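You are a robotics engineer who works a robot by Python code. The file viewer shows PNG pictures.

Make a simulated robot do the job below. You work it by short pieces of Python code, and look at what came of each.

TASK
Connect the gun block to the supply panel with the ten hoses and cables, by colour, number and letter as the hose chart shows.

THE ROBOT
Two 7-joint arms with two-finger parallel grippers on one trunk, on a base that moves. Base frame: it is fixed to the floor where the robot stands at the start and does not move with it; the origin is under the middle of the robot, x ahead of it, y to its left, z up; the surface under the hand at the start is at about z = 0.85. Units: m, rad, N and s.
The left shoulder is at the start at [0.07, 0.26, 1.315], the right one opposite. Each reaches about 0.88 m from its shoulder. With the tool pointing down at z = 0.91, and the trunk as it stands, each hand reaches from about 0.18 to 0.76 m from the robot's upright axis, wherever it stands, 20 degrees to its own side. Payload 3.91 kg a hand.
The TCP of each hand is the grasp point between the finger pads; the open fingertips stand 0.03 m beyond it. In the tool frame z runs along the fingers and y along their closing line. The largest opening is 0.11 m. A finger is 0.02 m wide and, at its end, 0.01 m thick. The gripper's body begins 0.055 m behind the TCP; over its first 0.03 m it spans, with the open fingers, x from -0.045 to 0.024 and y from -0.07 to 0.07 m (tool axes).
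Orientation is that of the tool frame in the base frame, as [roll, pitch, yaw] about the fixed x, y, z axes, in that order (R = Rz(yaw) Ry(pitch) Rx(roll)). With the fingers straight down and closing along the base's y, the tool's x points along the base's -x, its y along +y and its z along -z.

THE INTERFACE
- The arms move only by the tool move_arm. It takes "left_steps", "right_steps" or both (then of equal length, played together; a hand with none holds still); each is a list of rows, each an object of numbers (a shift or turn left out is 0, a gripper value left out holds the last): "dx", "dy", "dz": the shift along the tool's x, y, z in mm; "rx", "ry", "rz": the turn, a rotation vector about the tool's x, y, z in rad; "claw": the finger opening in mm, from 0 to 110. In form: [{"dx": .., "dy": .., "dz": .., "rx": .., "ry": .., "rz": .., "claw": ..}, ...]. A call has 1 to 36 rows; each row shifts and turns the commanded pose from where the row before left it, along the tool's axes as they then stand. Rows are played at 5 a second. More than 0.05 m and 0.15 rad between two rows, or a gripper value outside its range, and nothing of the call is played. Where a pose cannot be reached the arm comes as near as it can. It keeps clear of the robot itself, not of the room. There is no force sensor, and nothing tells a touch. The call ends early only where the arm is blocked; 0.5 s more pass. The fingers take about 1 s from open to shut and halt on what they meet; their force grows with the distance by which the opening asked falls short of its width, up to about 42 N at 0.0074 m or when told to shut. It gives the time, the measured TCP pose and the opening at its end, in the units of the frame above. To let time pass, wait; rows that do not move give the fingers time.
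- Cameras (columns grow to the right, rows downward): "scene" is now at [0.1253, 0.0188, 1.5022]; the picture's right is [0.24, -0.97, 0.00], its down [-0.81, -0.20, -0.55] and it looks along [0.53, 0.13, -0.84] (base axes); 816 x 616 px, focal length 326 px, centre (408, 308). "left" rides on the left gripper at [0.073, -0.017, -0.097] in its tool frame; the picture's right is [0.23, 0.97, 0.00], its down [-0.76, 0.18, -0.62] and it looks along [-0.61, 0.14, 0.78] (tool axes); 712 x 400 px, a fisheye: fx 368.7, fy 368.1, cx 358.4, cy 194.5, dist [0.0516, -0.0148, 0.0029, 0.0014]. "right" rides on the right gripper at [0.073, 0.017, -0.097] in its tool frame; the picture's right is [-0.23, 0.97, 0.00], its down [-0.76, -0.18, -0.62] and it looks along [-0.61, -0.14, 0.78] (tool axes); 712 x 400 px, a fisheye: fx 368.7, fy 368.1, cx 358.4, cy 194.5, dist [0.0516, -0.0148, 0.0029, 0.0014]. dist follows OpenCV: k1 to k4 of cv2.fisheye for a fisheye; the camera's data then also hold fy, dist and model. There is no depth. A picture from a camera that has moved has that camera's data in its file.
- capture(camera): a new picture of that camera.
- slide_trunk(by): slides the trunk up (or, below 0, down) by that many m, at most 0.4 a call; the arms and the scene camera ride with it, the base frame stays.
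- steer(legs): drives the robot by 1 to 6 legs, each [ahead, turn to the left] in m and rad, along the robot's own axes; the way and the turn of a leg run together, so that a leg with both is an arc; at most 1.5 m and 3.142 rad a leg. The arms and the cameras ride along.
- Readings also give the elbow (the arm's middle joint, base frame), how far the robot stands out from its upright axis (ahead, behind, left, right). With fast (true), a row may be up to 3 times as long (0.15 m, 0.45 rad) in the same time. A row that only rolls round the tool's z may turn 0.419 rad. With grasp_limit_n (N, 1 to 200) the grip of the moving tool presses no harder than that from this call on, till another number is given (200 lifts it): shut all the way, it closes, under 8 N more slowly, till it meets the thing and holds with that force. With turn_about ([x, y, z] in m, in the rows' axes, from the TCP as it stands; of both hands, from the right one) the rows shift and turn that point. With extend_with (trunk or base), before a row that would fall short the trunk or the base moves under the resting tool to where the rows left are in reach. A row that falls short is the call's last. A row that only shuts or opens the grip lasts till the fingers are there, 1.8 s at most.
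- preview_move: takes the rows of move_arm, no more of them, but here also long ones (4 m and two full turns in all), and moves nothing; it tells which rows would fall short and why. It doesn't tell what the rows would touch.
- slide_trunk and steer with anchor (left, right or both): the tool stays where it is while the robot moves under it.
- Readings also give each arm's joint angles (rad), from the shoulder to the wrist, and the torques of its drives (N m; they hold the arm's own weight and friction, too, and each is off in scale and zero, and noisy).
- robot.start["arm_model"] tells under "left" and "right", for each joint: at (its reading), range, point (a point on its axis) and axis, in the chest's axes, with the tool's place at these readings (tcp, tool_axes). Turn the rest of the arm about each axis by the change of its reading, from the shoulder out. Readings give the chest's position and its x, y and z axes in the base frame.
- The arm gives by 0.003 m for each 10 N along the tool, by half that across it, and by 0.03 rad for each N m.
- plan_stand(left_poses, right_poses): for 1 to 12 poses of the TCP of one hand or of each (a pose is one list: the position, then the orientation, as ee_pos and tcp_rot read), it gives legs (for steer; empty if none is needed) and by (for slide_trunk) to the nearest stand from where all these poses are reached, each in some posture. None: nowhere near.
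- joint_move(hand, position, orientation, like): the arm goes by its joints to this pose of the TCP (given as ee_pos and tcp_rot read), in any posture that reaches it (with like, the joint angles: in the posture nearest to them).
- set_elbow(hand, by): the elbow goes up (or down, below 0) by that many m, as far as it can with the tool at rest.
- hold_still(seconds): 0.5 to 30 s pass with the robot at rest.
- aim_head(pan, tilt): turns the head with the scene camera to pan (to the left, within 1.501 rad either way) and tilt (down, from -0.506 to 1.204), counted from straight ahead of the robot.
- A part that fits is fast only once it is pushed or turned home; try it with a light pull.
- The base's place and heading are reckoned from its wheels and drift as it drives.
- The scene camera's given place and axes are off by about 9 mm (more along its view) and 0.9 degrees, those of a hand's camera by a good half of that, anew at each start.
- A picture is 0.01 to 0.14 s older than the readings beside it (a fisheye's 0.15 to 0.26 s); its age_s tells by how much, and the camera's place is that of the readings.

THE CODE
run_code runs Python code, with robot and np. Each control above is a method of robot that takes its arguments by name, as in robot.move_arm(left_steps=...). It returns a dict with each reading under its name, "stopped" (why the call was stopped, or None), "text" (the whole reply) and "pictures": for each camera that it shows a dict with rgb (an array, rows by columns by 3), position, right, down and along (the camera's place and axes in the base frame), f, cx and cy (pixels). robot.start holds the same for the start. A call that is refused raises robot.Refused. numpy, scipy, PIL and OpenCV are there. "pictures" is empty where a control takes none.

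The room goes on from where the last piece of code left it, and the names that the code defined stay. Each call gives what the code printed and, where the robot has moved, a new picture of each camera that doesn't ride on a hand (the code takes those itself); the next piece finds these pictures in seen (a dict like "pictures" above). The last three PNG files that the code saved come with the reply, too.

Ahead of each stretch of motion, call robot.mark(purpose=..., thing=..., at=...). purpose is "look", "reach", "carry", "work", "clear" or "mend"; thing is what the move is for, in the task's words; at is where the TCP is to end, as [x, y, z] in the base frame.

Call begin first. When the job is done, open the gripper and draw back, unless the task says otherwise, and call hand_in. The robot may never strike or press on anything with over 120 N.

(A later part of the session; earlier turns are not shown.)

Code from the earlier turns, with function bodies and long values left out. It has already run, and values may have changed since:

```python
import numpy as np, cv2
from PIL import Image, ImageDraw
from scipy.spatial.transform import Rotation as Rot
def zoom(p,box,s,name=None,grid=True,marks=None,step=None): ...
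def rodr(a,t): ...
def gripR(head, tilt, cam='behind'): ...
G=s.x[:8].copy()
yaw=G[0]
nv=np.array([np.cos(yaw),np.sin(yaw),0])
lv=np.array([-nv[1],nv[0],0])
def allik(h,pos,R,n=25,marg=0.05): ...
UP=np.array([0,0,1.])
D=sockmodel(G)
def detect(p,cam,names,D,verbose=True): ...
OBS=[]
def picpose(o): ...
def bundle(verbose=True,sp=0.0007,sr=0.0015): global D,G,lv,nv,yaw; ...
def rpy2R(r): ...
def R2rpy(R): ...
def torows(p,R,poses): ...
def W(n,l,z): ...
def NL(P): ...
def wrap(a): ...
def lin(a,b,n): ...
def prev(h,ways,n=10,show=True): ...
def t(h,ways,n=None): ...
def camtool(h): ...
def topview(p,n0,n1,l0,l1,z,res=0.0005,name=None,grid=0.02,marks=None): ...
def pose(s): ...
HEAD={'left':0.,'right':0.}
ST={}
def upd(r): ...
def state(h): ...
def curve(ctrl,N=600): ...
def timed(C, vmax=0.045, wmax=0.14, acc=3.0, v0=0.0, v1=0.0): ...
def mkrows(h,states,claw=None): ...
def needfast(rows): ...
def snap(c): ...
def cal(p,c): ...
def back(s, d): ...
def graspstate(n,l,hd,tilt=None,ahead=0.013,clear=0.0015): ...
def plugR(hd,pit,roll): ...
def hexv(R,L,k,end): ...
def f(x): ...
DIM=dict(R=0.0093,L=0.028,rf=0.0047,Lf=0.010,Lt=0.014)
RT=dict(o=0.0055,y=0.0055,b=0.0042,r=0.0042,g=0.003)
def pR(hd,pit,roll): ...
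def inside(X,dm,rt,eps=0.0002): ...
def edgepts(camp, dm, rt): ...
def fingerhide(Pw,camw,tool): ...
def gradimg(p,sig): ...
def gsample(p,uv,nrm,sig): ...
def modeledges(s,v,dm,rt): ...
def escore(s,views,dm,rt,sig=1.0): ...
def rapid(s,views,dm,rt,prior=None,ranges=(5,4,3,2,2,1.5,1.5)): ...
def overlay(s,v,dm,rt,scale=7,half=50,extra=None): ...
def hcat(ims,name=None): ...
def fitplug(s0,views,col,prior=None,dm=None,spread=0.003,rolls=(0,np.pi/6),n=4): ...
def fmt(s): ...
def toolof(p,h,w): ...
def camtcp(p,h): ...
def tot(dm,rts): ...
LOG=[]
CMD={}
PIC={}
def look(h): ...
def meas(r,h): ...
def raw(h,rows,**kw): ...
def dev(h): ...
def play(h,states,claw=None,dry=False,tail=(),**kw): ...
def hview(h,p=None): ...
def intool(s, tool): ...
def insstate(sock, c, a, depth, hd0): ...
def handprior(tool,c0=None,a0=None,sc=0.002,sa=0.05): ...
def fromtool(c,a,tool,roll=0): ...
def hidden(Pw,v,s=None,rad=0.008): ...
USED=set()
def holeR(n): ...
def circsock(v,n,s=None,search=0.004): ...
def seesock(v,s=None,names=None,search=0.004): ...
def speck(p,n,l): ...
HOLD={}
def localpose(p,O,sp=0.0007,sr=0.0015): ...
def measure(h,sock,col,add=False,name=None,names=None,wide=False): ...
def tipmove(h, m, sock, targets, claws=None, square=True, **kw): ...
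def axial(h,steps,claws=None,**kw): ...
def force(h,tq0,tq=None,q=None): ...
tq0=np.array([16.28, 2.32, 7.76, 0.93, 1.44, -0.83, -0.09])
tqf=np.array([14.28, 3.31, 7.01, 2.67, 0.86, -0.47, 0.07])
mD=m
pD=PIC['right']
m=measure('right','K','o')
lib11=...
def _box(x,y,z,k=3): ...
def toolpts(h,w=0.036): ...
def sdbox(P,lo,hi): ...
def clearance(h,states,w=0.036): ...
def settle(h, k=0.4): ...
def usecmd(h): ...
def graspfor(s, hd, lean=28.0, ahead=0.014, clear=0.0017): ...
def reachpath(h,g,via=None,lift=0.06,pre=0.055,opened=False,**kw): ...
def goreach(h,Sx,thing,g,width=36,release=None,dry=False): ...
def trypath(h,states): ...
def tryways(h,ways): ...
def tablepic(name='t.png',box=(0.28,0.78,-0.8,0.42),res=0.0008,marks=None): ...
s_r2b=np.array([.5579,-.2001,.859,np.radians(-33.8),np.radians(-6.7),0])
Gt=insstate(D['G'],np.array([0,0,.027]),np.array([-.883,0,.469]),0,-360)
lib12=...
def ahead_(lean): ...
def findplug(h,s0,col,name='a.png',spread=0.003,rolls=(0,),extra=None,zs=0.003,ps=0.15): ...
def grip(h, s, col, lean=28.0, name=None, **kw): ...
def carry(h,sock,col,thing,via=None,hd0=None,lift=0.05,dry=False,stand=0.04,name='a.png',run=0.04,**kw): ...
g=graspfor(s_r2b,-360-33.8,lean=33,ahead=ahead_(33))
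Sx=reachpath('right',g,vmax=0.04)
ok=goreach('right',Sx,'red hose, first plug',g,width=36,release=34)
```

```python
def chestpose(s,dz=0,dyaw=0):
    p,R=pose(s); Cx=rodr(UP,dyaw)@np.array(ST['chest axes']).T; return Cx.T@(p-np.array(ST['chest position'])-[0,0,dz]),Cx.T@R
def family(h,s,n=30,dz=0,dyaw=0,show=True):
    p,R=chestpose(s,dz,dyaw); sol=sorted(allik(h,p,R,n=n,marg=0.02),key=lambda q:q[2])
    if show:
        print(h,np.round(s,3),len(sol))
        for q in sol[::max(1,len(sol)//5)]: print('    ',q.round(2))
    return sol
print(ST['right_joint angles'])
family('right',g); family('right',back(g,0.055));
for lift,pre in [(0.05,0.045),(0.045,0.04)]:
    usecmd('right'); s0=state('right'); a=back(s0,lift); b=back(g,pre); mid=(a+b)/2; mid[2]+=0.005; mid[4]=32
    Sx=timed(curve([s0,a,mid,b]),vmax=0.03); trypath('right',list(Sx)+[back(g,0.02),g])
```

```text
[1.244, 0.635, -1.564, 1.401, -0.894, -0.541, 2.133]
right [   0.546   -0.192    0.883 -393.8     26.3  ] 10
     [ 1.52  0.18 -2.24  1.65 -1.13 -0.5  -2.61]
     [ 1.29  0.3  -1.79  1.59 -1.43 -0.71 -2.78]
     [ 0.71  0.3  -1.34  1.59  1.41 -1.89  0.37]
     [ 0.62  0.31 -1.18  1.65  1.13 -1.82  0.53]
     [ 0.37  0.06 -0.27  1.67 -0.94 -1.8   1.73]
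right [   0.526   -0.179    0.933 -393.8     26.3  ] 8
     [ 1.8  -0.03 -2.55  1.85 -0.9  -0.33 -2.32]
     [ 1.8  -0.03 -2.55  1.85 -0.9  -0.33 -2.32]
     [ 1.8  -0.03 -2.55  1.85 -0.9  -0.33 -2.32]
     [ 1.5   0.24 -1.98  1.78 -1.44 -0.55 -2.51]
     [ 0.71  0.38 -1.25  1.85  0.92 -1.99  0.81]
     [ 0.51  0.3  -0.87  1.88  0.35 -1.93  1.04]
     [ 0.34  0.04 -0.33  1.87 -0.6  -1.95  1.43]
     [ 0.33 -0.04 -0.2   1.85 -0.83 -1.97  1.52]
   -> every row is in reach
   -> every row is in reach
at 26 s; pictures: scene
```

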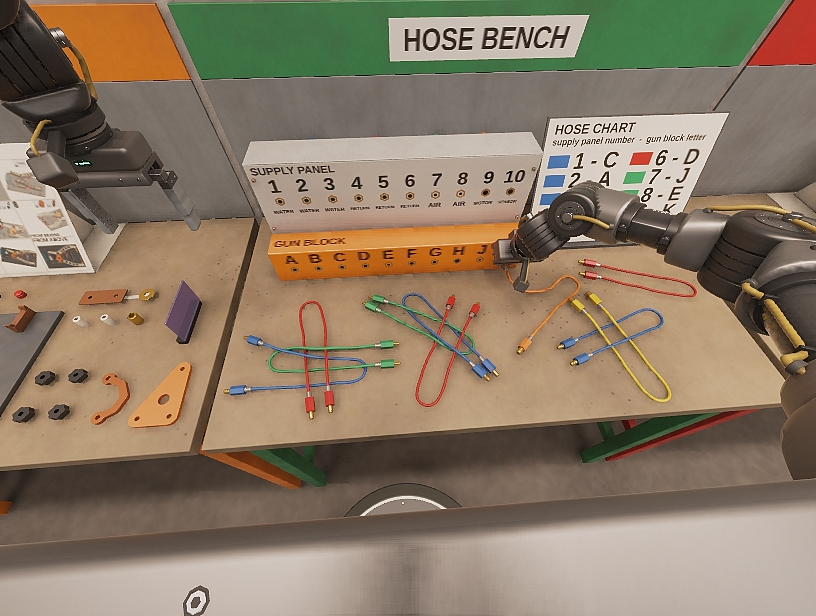

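```python
usecmd('right'); s0=state('right'); a=back(s0,0.055); b=back(g,0.045); mid=(a+b)/2; mid[2]+=0.008; mid[4]=32
Sx=timed(curve([s0,a,mid,b]),vmax=0.028,wmax=0.11)
ok=goreach('right',Sx,'red hose, first plug',g,width=36,release=34)
if ok: s=findplug('right',s_r2b,'r'); print(ST['right_elbow'])
```

```text
clear: fing-table 2mm@10, fing-block 8mm@0, fing-plugK 8mm@0
11 rows right hand would fall short: row 7, 8, 9, 10, 11 (row 7: joint 5, 7 at its end (1 is at the shoulder); short by 0.007 m and 0.017 rad; another posture of the arm reaches the last pose; with extend_with the robot looks for a place from which the rows are in reach)
at 26 s; pictures: scene
```

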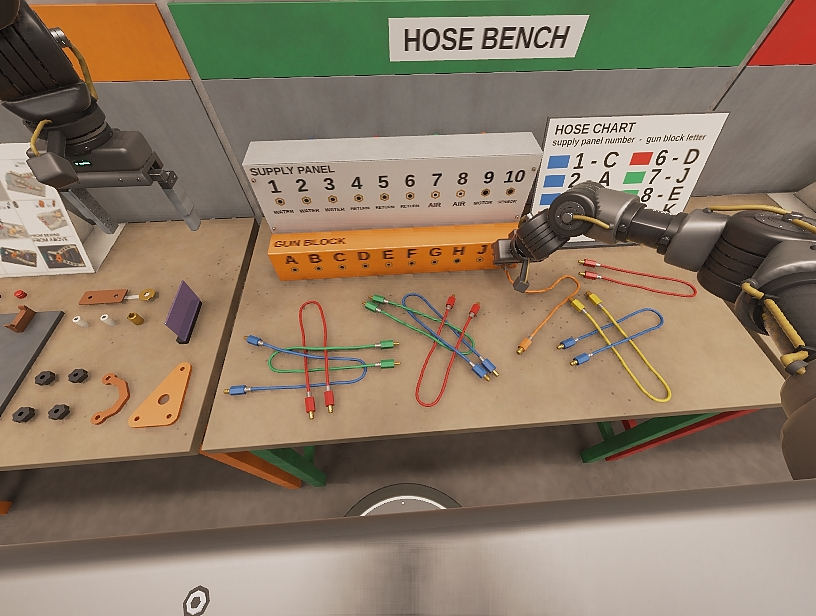

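```python
usecmd('right'); s0=state('right'); a=back(s0,0.055); b=back(g,0.045)
for tl in (36,42,48):
  for hd in (-385,-398):
    mid=(a*0.4+b*0.6); mid[2]+=0.008; mid[4]=tl; mid[3]=hd
    Sx=timed(curve([s0,a,mid,b]),vmax=0.028,wmax=0.11); print(tl,hd,len(Sx),end=''); trypath('right',list(Sx)+[back(g,0.02),g])
```

```text
36 -385 11   -> every row is in reach
36 -398 12   -> every row is in reach
42 -385 11   -> every row is in reach
42 -398 12   -> every row is in reach
48 -385 12   -> every row is in reach
48 -398 12   -> every row is in reach
at 26 s; pictures: scene
```

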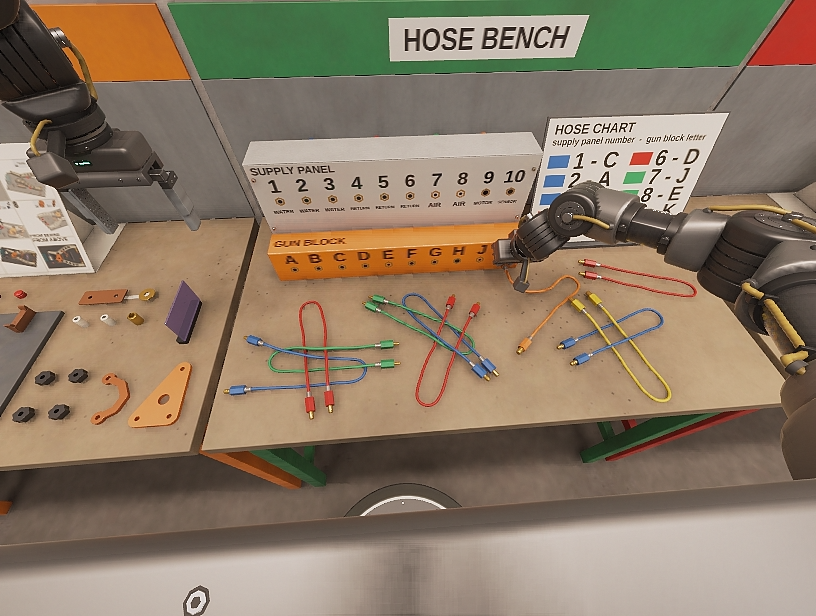

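```python
mid=(a*0.4+b*0.6); mid[2]+=0.008; mid[4]=39; mid[3]=-388
Sx=timed(curve([s0,a,mid,b]),vmax=0.028,wmax=0.11)
ok=goreach('right',Sx,'red hose, first plug',g,width=36,release=34)
if ok: s=findplug('right',s_r2b,'r'); print(ST['right_elbow'])
```

```text
clear: fing-table 2mm@11, fing-block 8mm@0, fing-plugK 8mm@0
12 rows right hand would fall short: row 8, 9, 10, 11 (row 8: joint 5, 7 at its end (1 is at the shoulder); short by 0.027 m and 0.105 rad; another posture of the arm reaches the last pose; with extend_with the robot looks for a place from which the rows are in reach)
at 26 s; pictures: scene
```

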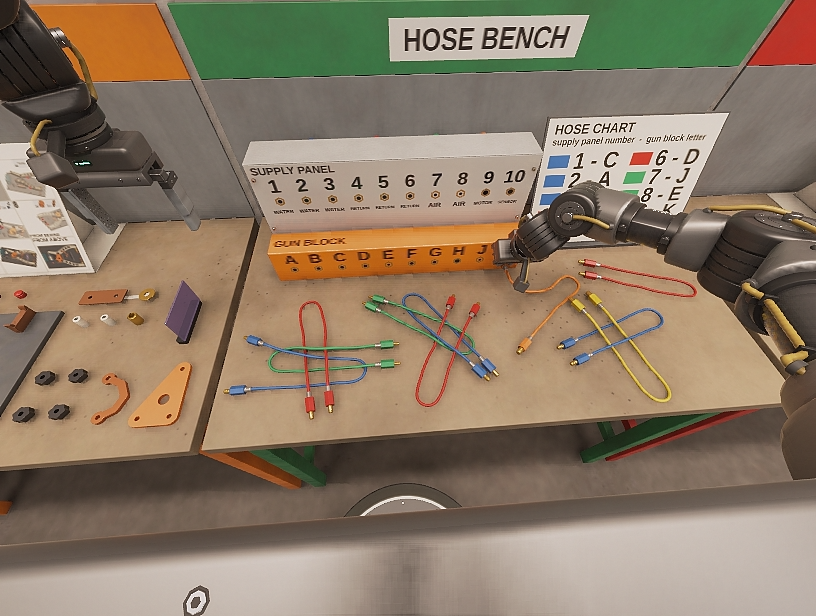

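```python
for pre in (0.045,0.035,0.025,0.0):
    b=back(g,0.05)
    Sx=timed(curve([s0,a,mid,b,back(g,pre)] if pre<0.04 else [s0,a,mid,back(g,pre)]),vmax=0.028,wmax=0.11)
    usecmd('right')
    for first in ([],[{'claw':34}]):
        o=robot.preview_move(right_steps=first+mkrows('right',Sx,36)); print(pre,len(first),o['text'][:110])
```

```text
0.045 0 every row is in reach
0.045 1 every row is in reach
0.035 0 every row is in reach
0.035 1 every row is in reach
0.025 0 every row is in reach
0.025 1 every row is in reach
0.0 0 every row is in reach
0.0 1 every row is in reach
at 26 s; pictures: scene
```

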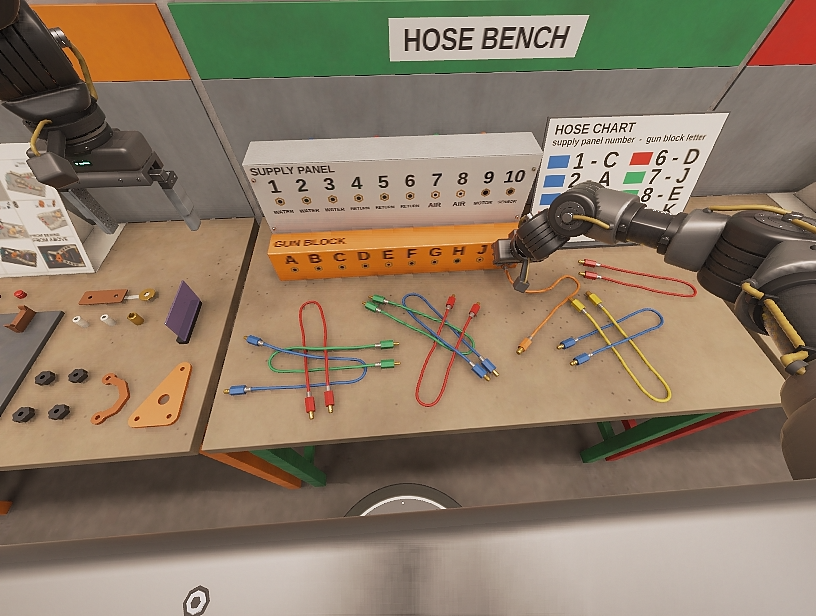

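```python
b=back(g,0.045); Sx=timed(curve([s0,a,mid,b]),vmax=0.028,wmax=0.11); usecmd('right')
r1=[{'claw':34}]+mkrows('right',Sx,36); r2=[{'claw':34}]+mkrows('right',Sx,[34]*3+[36]*(len(Sx)-3))
for rows in (r1,r1,r1,r2,r2,r2): print(robot.preview_move(right_steps=rows)['text'][:90])
print(mid,a,b)
```

```text
every row is in reach
every row is in reach
every row is in reach
right hand would fall short: row 8, 9, 10, 11 (row 8: joint 5, 7 at its end (1 is at the s
right hand would fall short: row 8, 9, 10, 11 (row 8: joint 5, 7 at its end (1 is at the s
right hand would fall short: row 8, 9, 10, 11 (row 8: joint 5, 7 at its end (1 is at the s
[   0.5709   -0.2258    0.9483 -388.       39.    ] [   0.6323   -0.2924    0.9652 -360.1248   29.1243] [   0.5299   -0.1814    0.9236 -393.8      26.3   ]
at 26 s; pictures: scene
```

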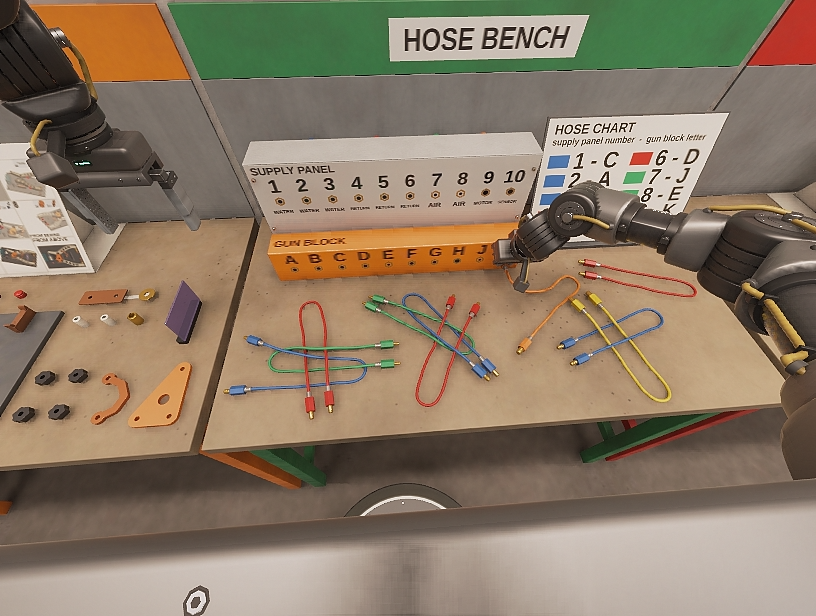

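```python
ok=goreach('right',Sx,'red hose, first plug',g,width=36,release=36)
if ok: s=findplug('right',s_r2b,'r'); print(ST['right_elbow'])
```

```text
clear: fing-table 2mm@11, fing-block 8mm@0, fing-plugK 8mm@0
12 rows t 32.6 stopped None read-cmd [ 0.7  0.6 -0.4] cam-cmd [1.  0.7 0.2] rot [ 5.2 -2.4  2.4] q [ 0.38  0.14 -0.49  1.84 -0.33 -1.89  1.34] chest z 1.3145
plug [ 558.7 -200.9  860.6] [-34.6  -6.8  -1. ] score 4.1 moved [ 0.8 -0.8  1.6]
[0.3327, -0.185, 0.975]
at 33 s; pictures: scene, a.png
```

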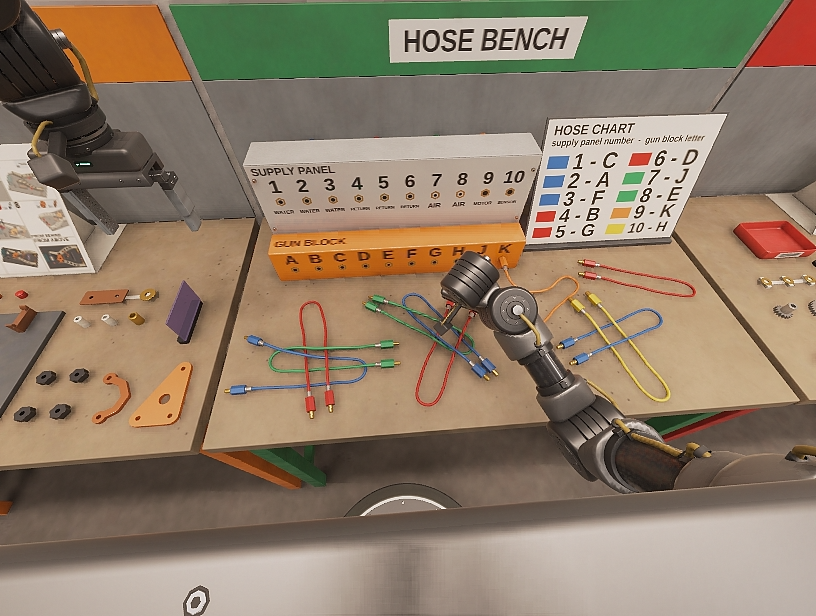

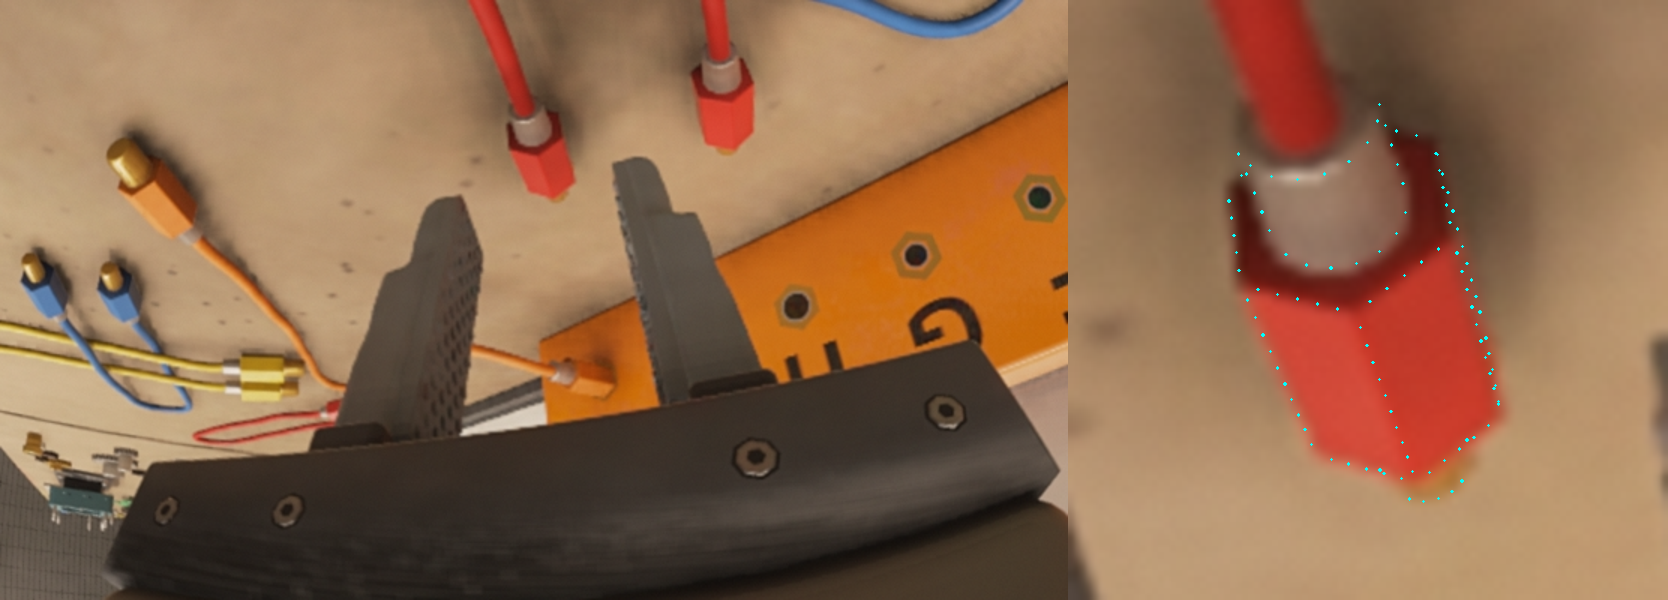

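```python
v=hview('right'); O=seesock(v); OBS.append(dict(cam='right',p=PIC['right'],stand=1,O=O,sg=0.25)); bundle(verbose=2)
s=findplug('right',s,'r',name=None,spread=0.0005)
ok=grip('right',s,'r',lean=33,name='b.png')
if ok: m=carry('right','G','r','red hose to socket G',lift=0.045,run=0.035)
```

```text
sockets off l,z: F(-0.9,1.4|r4.68 n48 c0.26) G(-0.5,1.2|r4.68 n48 c0.27) H(-0.0,1.1|r5.94 n48 c0.36)
G [ 409.9  688.5  228.8  893.1   57.9   69.7   -0.  1041. ] 
 sd [1.8 0.7 1.3 0.6 0.1 0.4 0.1 0.6]
scene [ -4.7   3.5  -0.8 -10.4   2.2  -9.8] sd [1.6 2.5 1.  3.3 2.  1.8]
left [-5.1 -4.  -4.4 -2.4 -1.3 -6.7] sd [0.3 0.5 0.5 2.8 1.6 1.6]
right [-0.9  0.1  5.2 -0.9 -4.7  4. ] sd [0.3 0.3 0.5 1.9 1.7 1.3]
stands {0: array([ 0.9, -0.7,  0.6])}
scene 19 rms px 0.04 d [-0.  -0.1  0.1  0.1  0.3 -0.3]
right 3 rms px 0.09 d [-0.4 -0.6 -0.6  0.2  0.1 -0.8]
plug [ 558.6 -201.   860.8] [-34.6  -6.7  -1.1] score 4.1 moved [-0.2 -0.1  0.2]
right 6 rows t 34.7 stopped None at [ 545.2 -193.6  885.5] [-394.6   26.3] err [-2.  -0.4  0.3] grip 0.0172 q [ 0.38  0.18 -0.52  1.72 -0.32 -1.75  1.38] chest z 1.3145 
    read-cmd [-1.  -0.8  0. ] cam-cmd [-1.4 -0.2  0.6] rot [ 2.2 -1.6  2.7]
in hand [-0.6  0.1 28.2] lean 33.3 roll 2.0 planned [-1.5  0.  28. ] score 3.6
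clear: fing-block 6mm@7, fing-table 31mm@0, body-block 48mm@7
   -> every row is in reach
right 8 rows t 36.8 stopped None at [ 616.9 -119.1  916.3] [-360.    33.3] err [-1.7 -0.3 -0. ] grip 0.0172 q [ 0.5   0.1  -0.49  1.58 -0.49 -1.45  0.98] chest z 1.3145 
    read-cmd [-0.6  0.1  1. ] cam-cmd [-1.7 -0.3 -0. ] rot [ 2.9 -0.   2.5]
sockets off l,z: D(1.4,-1.2|r4.74 n48 c0.37) E(1.0,-1.4|r3.52 n48 c0.21) F(0.7,-1.4|r4.77 n48 c0.23) G(0.2,-1.6|r4.73 n20 c0.29) J(-0.3,-1.9|r3.45 n47 c0.30)
in hand [-0.6  0.2 27.5] lean 32.4 side -0.1 | tip-socket [-26.1  -0.8   2.2] plug yaw,pitch,roll [-0.2  0.9  1.6] | pic corr [ 0.1  1.3  0.6 -1.3 -0.7 -1.7]
at 37 s; pictures: scene, b.png, a.png
```

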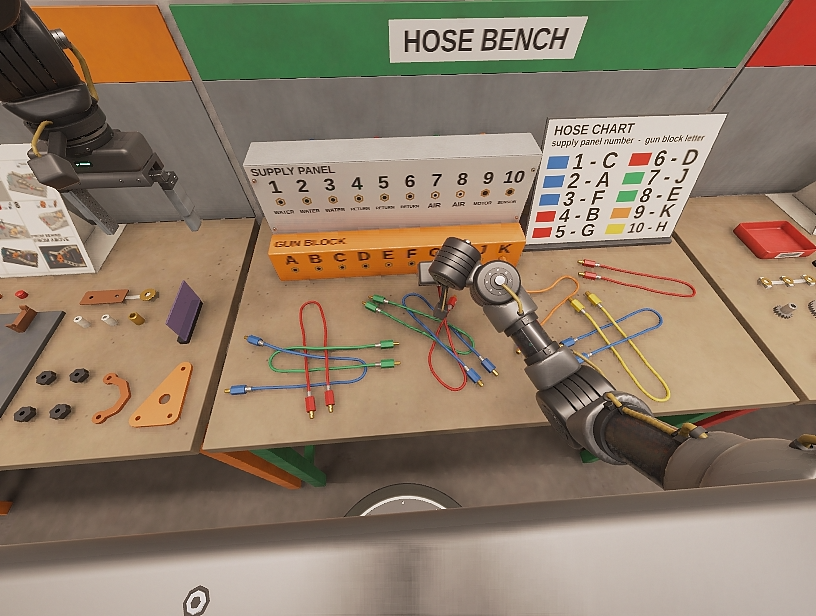

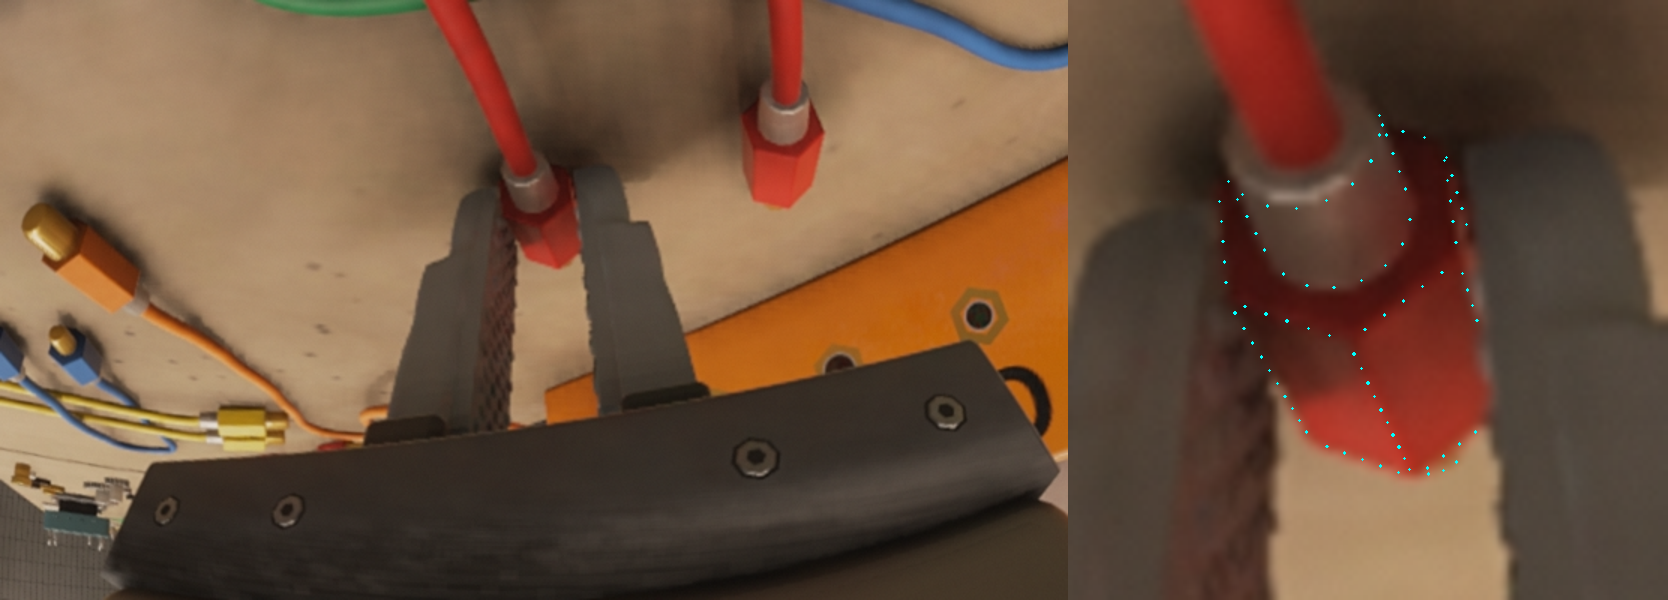

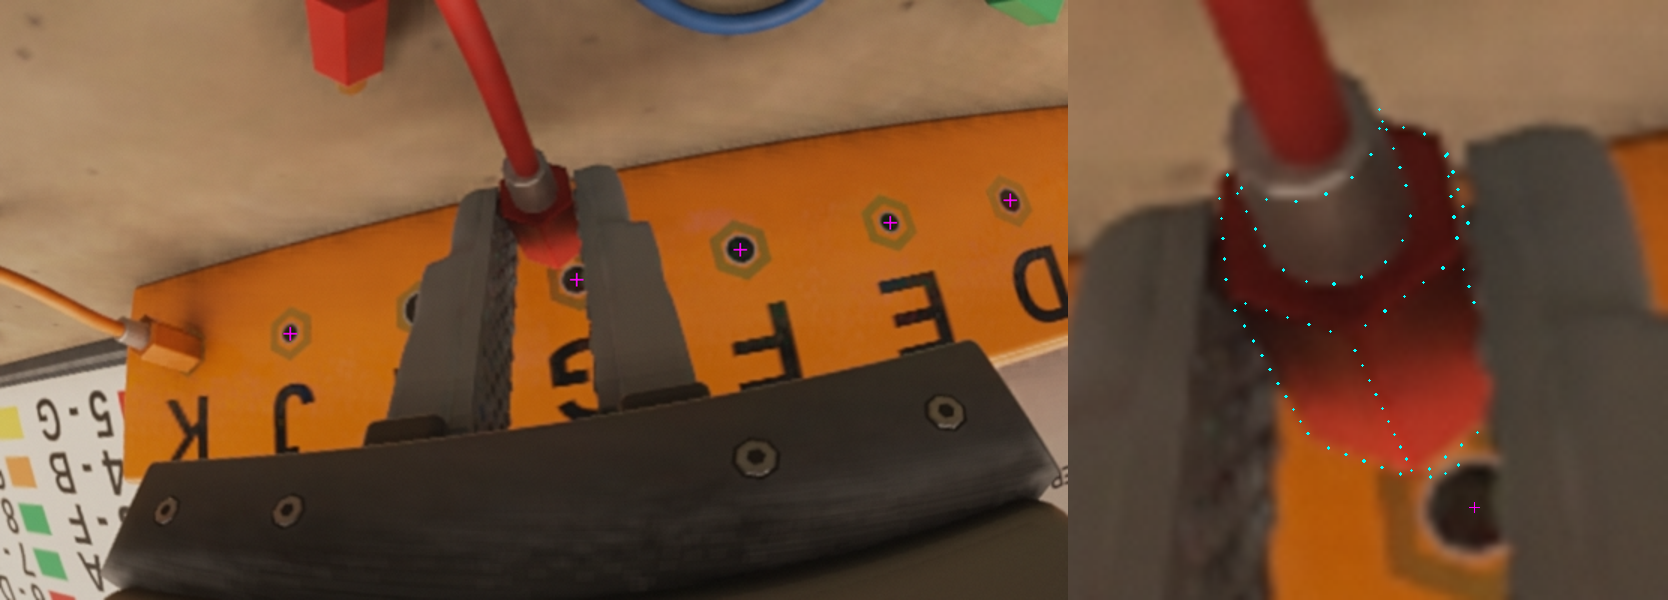

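```python
lib13=r'''
def insert(h,m,sock,col,thing,name='a.png',over=0.009,pull=0.003,bias=(0,0)):
    e=m['e']; tq=m['tq']; c,a,roll=HOLD[h]
    robot.mark(purpose='work',thing='press '+thing+' home in socket '+sock,at=(m['tool'][0]+nv*(0.014-e[0])).tolist())
    bl,bz=bias; T=[(e[0]+0.006,e[1]*.5,e[2]*.5)]+[(x,bl,bz) for x in np.linspace(e[0]+0.013,-0.002,3)]+[(0.002,bl,bz),(0.005,bl,bz)]
    tipmove(h,m,sock,T); m1=measure(h,sock,col); F=force(h,tq); print('  entered: force',F)
    if F[0]>10 or m1['e'][0]<2.5e-3 or np.abs(m1['e'][1:]).max()>0.002:
        measure(h,sock,col,name=name); print('NOT ENTERED'); m1['tq']=tq; return False,m1
    return home(h,sock,col,thing,tq,name,over,pull)
def home(h,sock,col,thing,tq,name='a.png',over=0.009,pull=0.003,frm=0.005):
    d=0.014-frm+over; axial(h,[d*.25,d*.25,d*.22,d*.17,d*.11]); m2=measure(h,sock,col); F2=force(h,tq); print('  pressed: force',F2); p2=PIC[h]
    m2['tq']=tq
    if m2['e'][0]<0.0125:
        measure(h,sock,col,name=name); print('NOT HOME'); return False,m2
    robot.mark(purpose='work',thing='light pull on '+thing+' in socket '+sock,at=m2['tool'][0].tolist())
    d=over+pull; axial(h,[-d*.45,-d*.35,-d*.2]); m3=measure(h,sock,col); F3=force(h,tq); print('  pulled: force',F3); m3['tq']=tq
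    hcat([zoom(PIC[h],(0,0,712,400),1,grid=False)]+[zoom(q,(320,110,420,210),4,grid=False) for q in(p2,PIC[h])],name)
    ok=m3['e'][0]>0.0125 and F3[0]<-3.5
    print('HOLDS' if ok else 'CHECK')
    if ok: USED.add(sock)
    return ok,m3
'''
open('lib13.py','w').write(lib13); exec(lib13)
ok,m3=insert('right',m,'G','r','red hose plug')
```

```text
t 38.5 stopped None read-cmd [-0.3 -0.8  0.7] cam-cmd [-1.5 -0.7 -0. ] rot [-0.4 -0.5 -1.8] tq [13.39, -1.08, 2.4, 10.15, 0.86, 0.69, -0.03]
sockets off l,z: E(0.2,-1.7|r3.59 n48 c0.32) F(-0.0,-1.8|r4.81 n48 c0.23) G?(-0.6,4.5|r4.57 n12 c0.69) H(-0.4,-2.1|r6.09 n39 c0.32) J(-0.7,-2.2|r3.53 n48 c0.30)
in hand [-0.4  0.2 27.1] lean 32.2 side -0.2 | tip-socket [4.  0.3 1. ] plug yaw,pitch,roll [0.2 0.2 1.2] | pic corr [ 0.4  1.6 -0.1 -1.   0.2 -1.5]
  entered: force [ 2.4  0.7 -1. ]
t 39.8 stopped None read-cmd [-8.5 -0.7  1.2] cam-cmd [-8.9  0.1  1.4] rot [ 3.3 10.5 -5.9] tq [19.48, -1.25, 5.15, 11.62, 2.29, 3.91, -0.16] grip 0.0172
sockets off l,z: E(1.1,-0.9|r3.61 n48 c0.34) F(0.8,-1.0|r4.81 n48 c0.23) H(0.4,-0.9|r6.08 n48 c0.32) J(0.3,-0.9|r3.40 n48 c0.29)
in hand [ 0.1  0.3 26.7] lean 33.0 side -0.3 | tip-socket [13.6  0.3  0.6] plug yaw,pitch,roll [ 0.1 -1.3  1.3] | pic corr [-0.3  0.8  0.3 -0.6 -0.8  0.2]
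  pressed: force [26.5  5.2 -5. ]
t 40.5 stopped None read-cmd [ 3.2 -0.8  1. ] cam-cmd [4.1 0.7 0.6] rot [-0.9 -0.4 -0.7] tq [12.51, -2.67, 1.47, 10.73, 0.34, 0.34, 0.01] grip 0.0172
sockets off l,z: E(0.8,-0.5|r3.57 n48 c0.33) F(1.0,-0.7|r4.77 n48 c0.25) H(1.6,-1.2|r6.07 n48 c0.32) J(1.9,-1.5|r3.41 n48 c0.28)
in hand [ 0.2  0.2 26.7] lean 33.2 side -0.5 | tip-socket [13.6  0.2  0.6] plug yaw,pitch,roll [-0.1 -0.8  1. ] | pic corr [-1.   1.1 -0.9 -1.  -0.8 -3.3]
  pulled: force [-4.2  1.8  1.6]
HOLDS
at 41 s; pictures: scene, a.png
```

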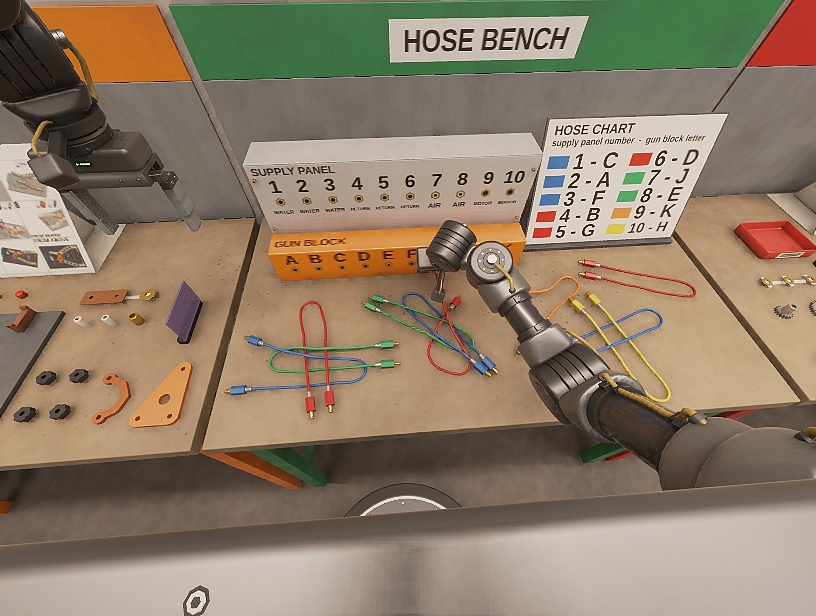

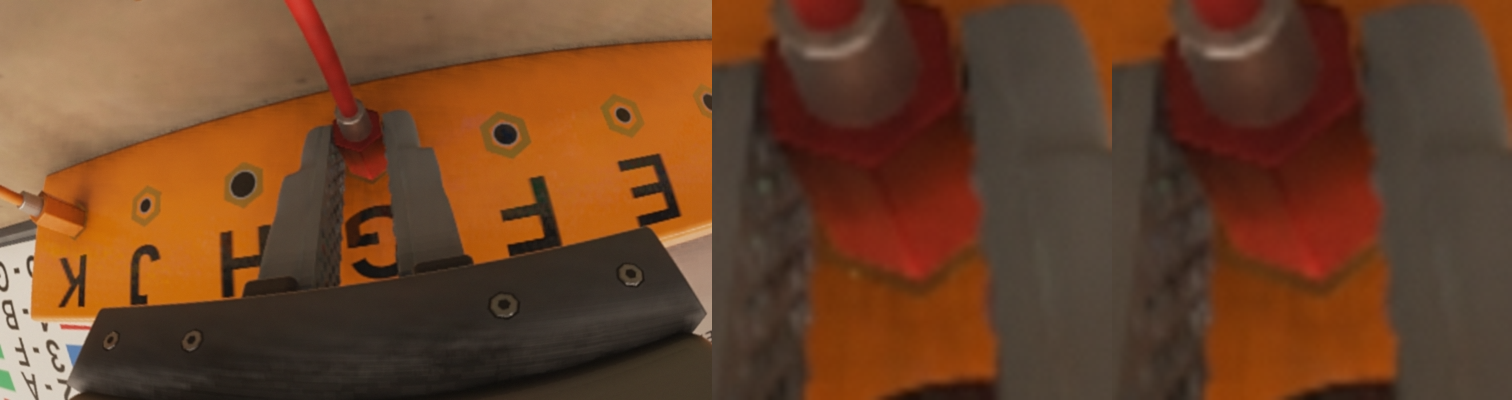

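```python
s_g2a=np.array([.607,.028,.858,np.radians(67),0,0]); s_g2b=np.array([.585,.047,.858,np.radians(58),0,0])
pS=cal(snap('scene'),'scene'); vS=dict(p=pS,rs=.5); vL=dict(p=picpose(OBS[4]),rs=.6)
for s_ in (s_g2a,s_g2b):
    s1,_=rapid(s_,[vL,vS],DIM,RT['g'],lambda s:[(s[2]-.858)/.002,s[4]/.1,s[5]/.1]); print(fmt(s1)); s_[:]=s1
g=graspfor(s_g2a,np.degrees(s_g2a[3])-360)
Sx=reachpath('right',g,vmax=0.04,lift=0.07,pre=0.05)
ok=goreach('right',Sx,'green hose, first plug',g,width=32,release=32)
if ok:
    s=findplug('right',s_g2a,'g'); sb_=findplug('right',s_g2b,'g',name='b.png')
```

```text
[606.4  27.1 860.9] [67.2 -0.2  0.1]
[585.7  45.9 859.1] [53.3 -6.1  8.5]
clear: fing-table 3mm@13, fing-plugG 5mm@1, fing-block 12mm@0
14 rows t 45.6 stopped None read-cmd [ 0.2 -0.6  0.4] cam-cmd [ 0.   0.1 -0.6] rot [-0.6  0.2 -5.7] q [ 1.15  0.22 -1.34  1.28 -1.07 -0.3   1.21] chest z 1.3148
plug [606.7  28.  857.4] [65.9 -4.1 -1.1] score 3.6 moved [ 0.3  0.9 -3.5]
plug [585.8  46.  856.4] [56.4  0.3  0.1] score 4.0 moved [ 0.1  0.1 -2.7]
at 46 s; pictures: scene, a.png, b.png
```

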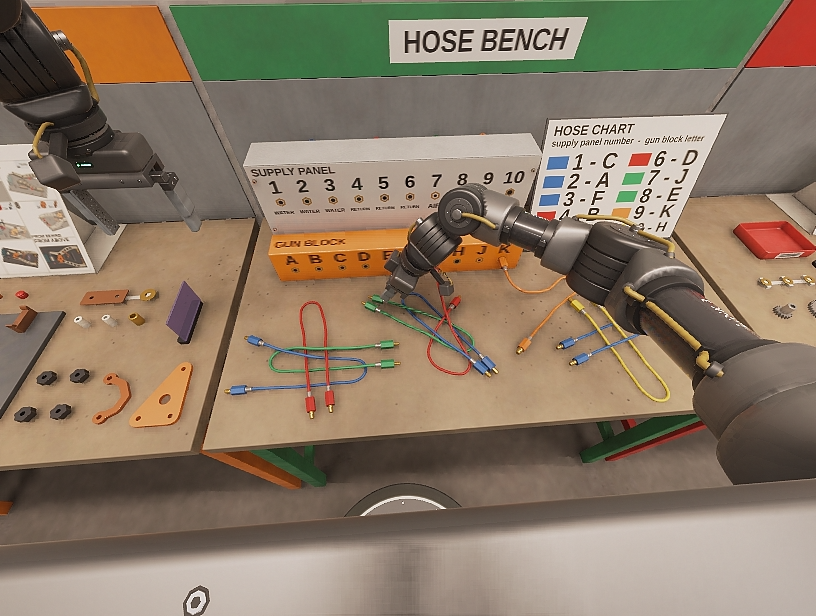

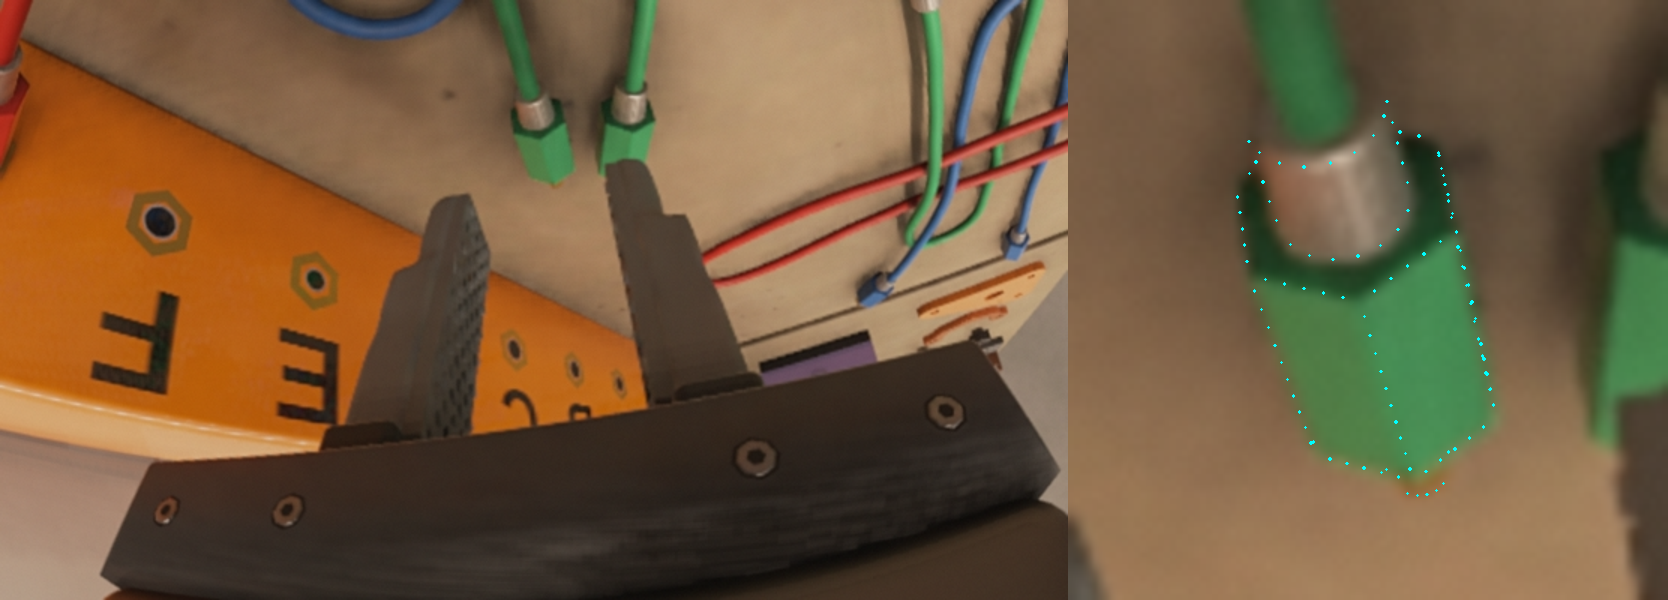

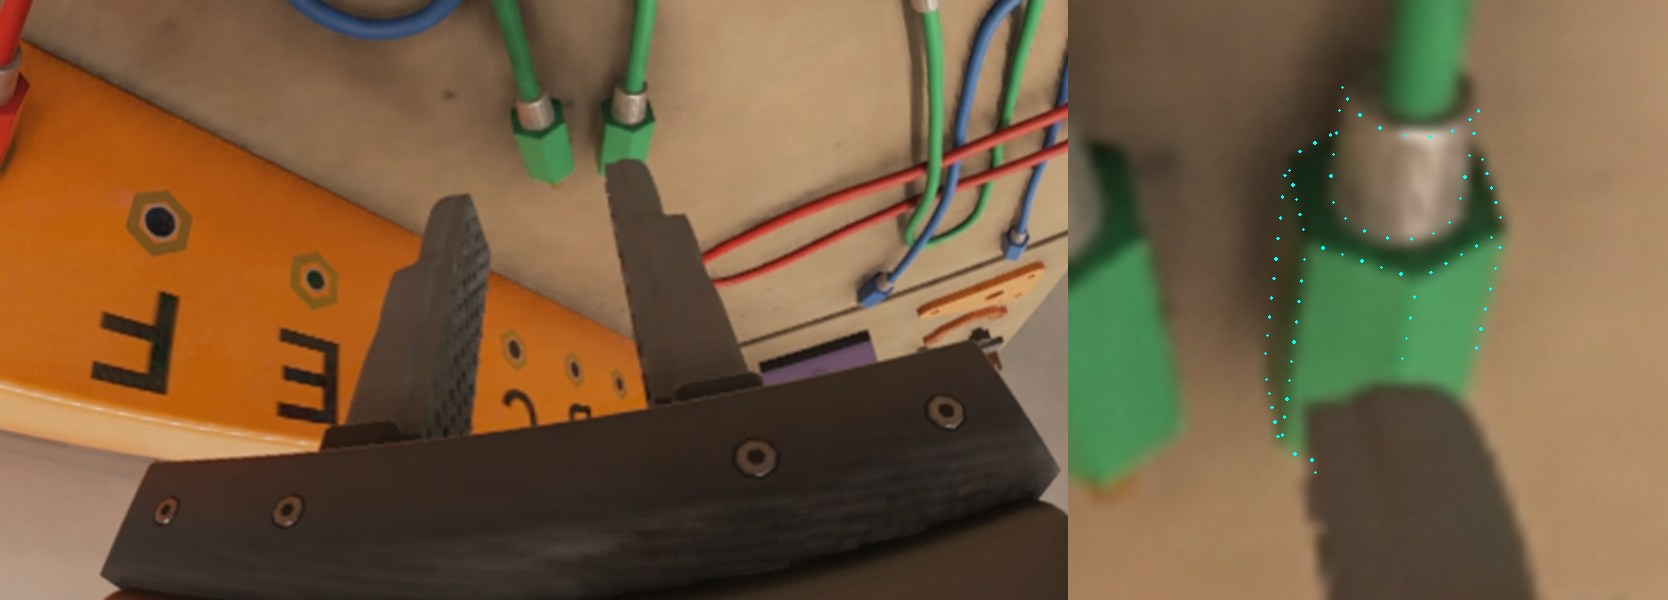

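```python
lib14=r'''
def grip(h,s,col,lean=28.,name=None,side=0.,slide=0.,width=None,**kw):
    a,b=camtcp(PIC[h],h); ST[h+'_cam']=(a,b); s0=state(h); hd=s0[3]+(np.degrees(s[3])-s0[3]+180)%360-180
    g=graspfor(s,hd,lean,**{'ahead':ahead_(lean),**kw})
    g[2]+=0.5*(a[2]-CMD[h][0][2]); ch,sh=np.cos(s[3]),np.sin(s[3]); g[:2]+=side*np.array([-sh,ch])
    if slide:
        q=g.copy(); q[:2]-=slide*np.array([ch,sh]); q[2]+=0.001; q1=q.copy(); q1[2]+=0.025; q1[:2]-=0.004*np.array([ch,sh]); q2=q.copy(); q2[2]+=0.006; q3=(q+g)/2
        Sx=timed(curve([s0,q1,q2,q,q3,g]),vmax=0.012,acc=2)
    else: Sx=timed(curve([s0,back(g,0.03),g]),vmax=0.02,acc=2)
    r=play(h,Sx,claw=width,tail=[{'claw':0}])
    v=hview(h); v['tool']=(v['tool'][0],v['tool'][1],v['tool'][2]+0.001)
    c0,a0=intool(s,(*pose(g),0)); c0[1]=0
    sc,s2,C=fitplug(fromtool(c0,a0,v['tool'],s[5]),[v],col,handprior(v['tool'],c0,a0,0.002,0.07),rolls=(0,),spread=0.0007 if not slide else 0.002,n=3)
    c,a=intool(s2,v['tool']); HOLD[h]=(c,a,s2[5])
    print('in hand',(c*1e3).round(1),'lean %.1f'%np.degrees(np.arctan2(a[2],-a[0])),'roll %.1f'%np.degrees(s2[5]),'planned',(c0*1e3).round(1),'score %.1f'%sc)
    if name: hcat([zoom(PIC[h],(0,0,712,400),1,grid=False),overlay(s2,v,DIM,RT[col],4,50)],name)
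    return 0.0145<r[h+'_grip_width']<0.0205 and np.linalg.norm(c-c0)<0.004
'''
open('lib14.py','w').write(lib14); exec(lib14)
ok=grip('right',s,'g',lean=29,name='b.png',side=-0.0015,slide=0.018,width=24)
print(ok)
```

```text
right 8 rows t 47.9 stopped None at [604.   14.9 883.3] [-294.3   25.2] err [ 1.  -0.9  0.7] grip 0.0173 q [ 1.12  0.1  -1.39  1.04 -1.01 -0.3   1.13] chest z 1.3148 
    read-cmd [ 1.8 -0.4  0.5] cam-cmd [ 1.  -0.7  0.2] rot [ 0.7 -5.5 -1. ]
in hand [-0.7  0.2 26.5] lean 29.4 roll 2.1 planned [-0.9  0.  28.2] score 3.1
True
at 48 s; pictures: scene, b.png
```

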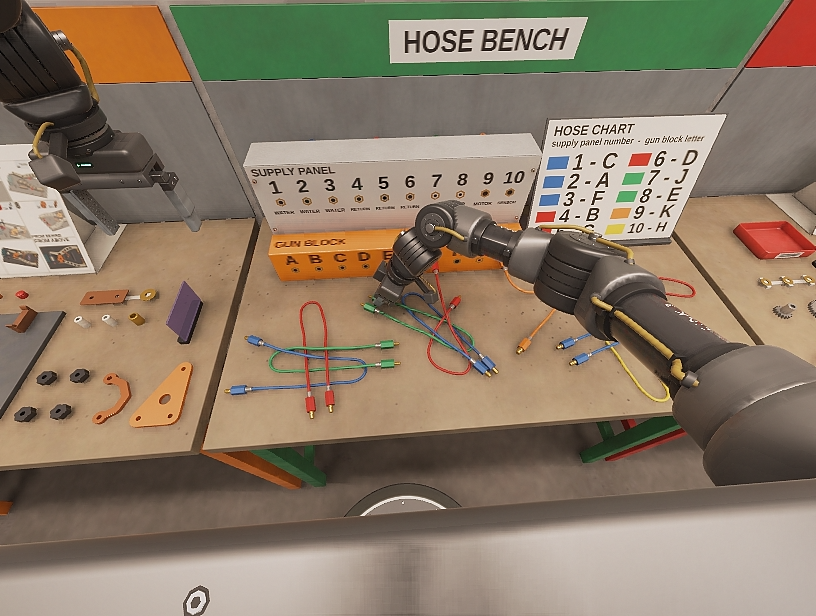

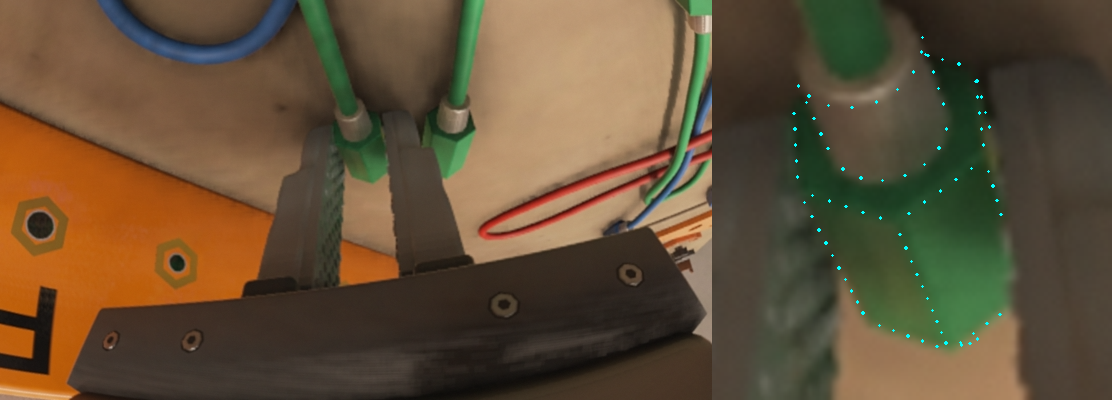

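```python
m=carry('right','E','g','green hose to socket E',lift=0.04,run=0.025)
```

```text
clear: fing-block 5mm@11, fing-table 23mm@0, body-block 31mm@0
   -> every row is in reach
right 12 rows t 50.7 stopped None at [621.2  -3.9 915.1] [-359.5   29.4] err [ 0.1 -0.8 -0.7] grip 0.0173 q [ 1.06  0.01 -1.22  1.16 -1.2  -1.01  2.3 ] chest z 1.3144 
    read-cmd [ 0.8 -1.  -0.4] cam-cmd [ 0.1 -0.8 -0.7] rot [-0.8  0.6  0.1]
sockets off l,z: B(1.4,-0.9|r4.72 n46 c0.36) C(0.9,-1.0|r4.76 n47 c0.29) D(0.5,-1.1|r4.78 n48 c0.28) E(0.0,-1.3|r3.49 n35 c0.15) H(-0.5,-1.5|r5.94 n47 c0.36) J(-0.6,-1.6|r3.29 n44 c0.43)
in hand [-0.8  0.2 26.5] lean 29.3 side -0.1 | tip-socket [-23.8  -0.8   0.2] plug yaw,pitch,roll [ 0.4  0.1 -0.2] | pic corr [ 0.4  0.9  0.5 -1.3 -1.9 -1.3]
at 51 s; pictures: scene, a.png
```

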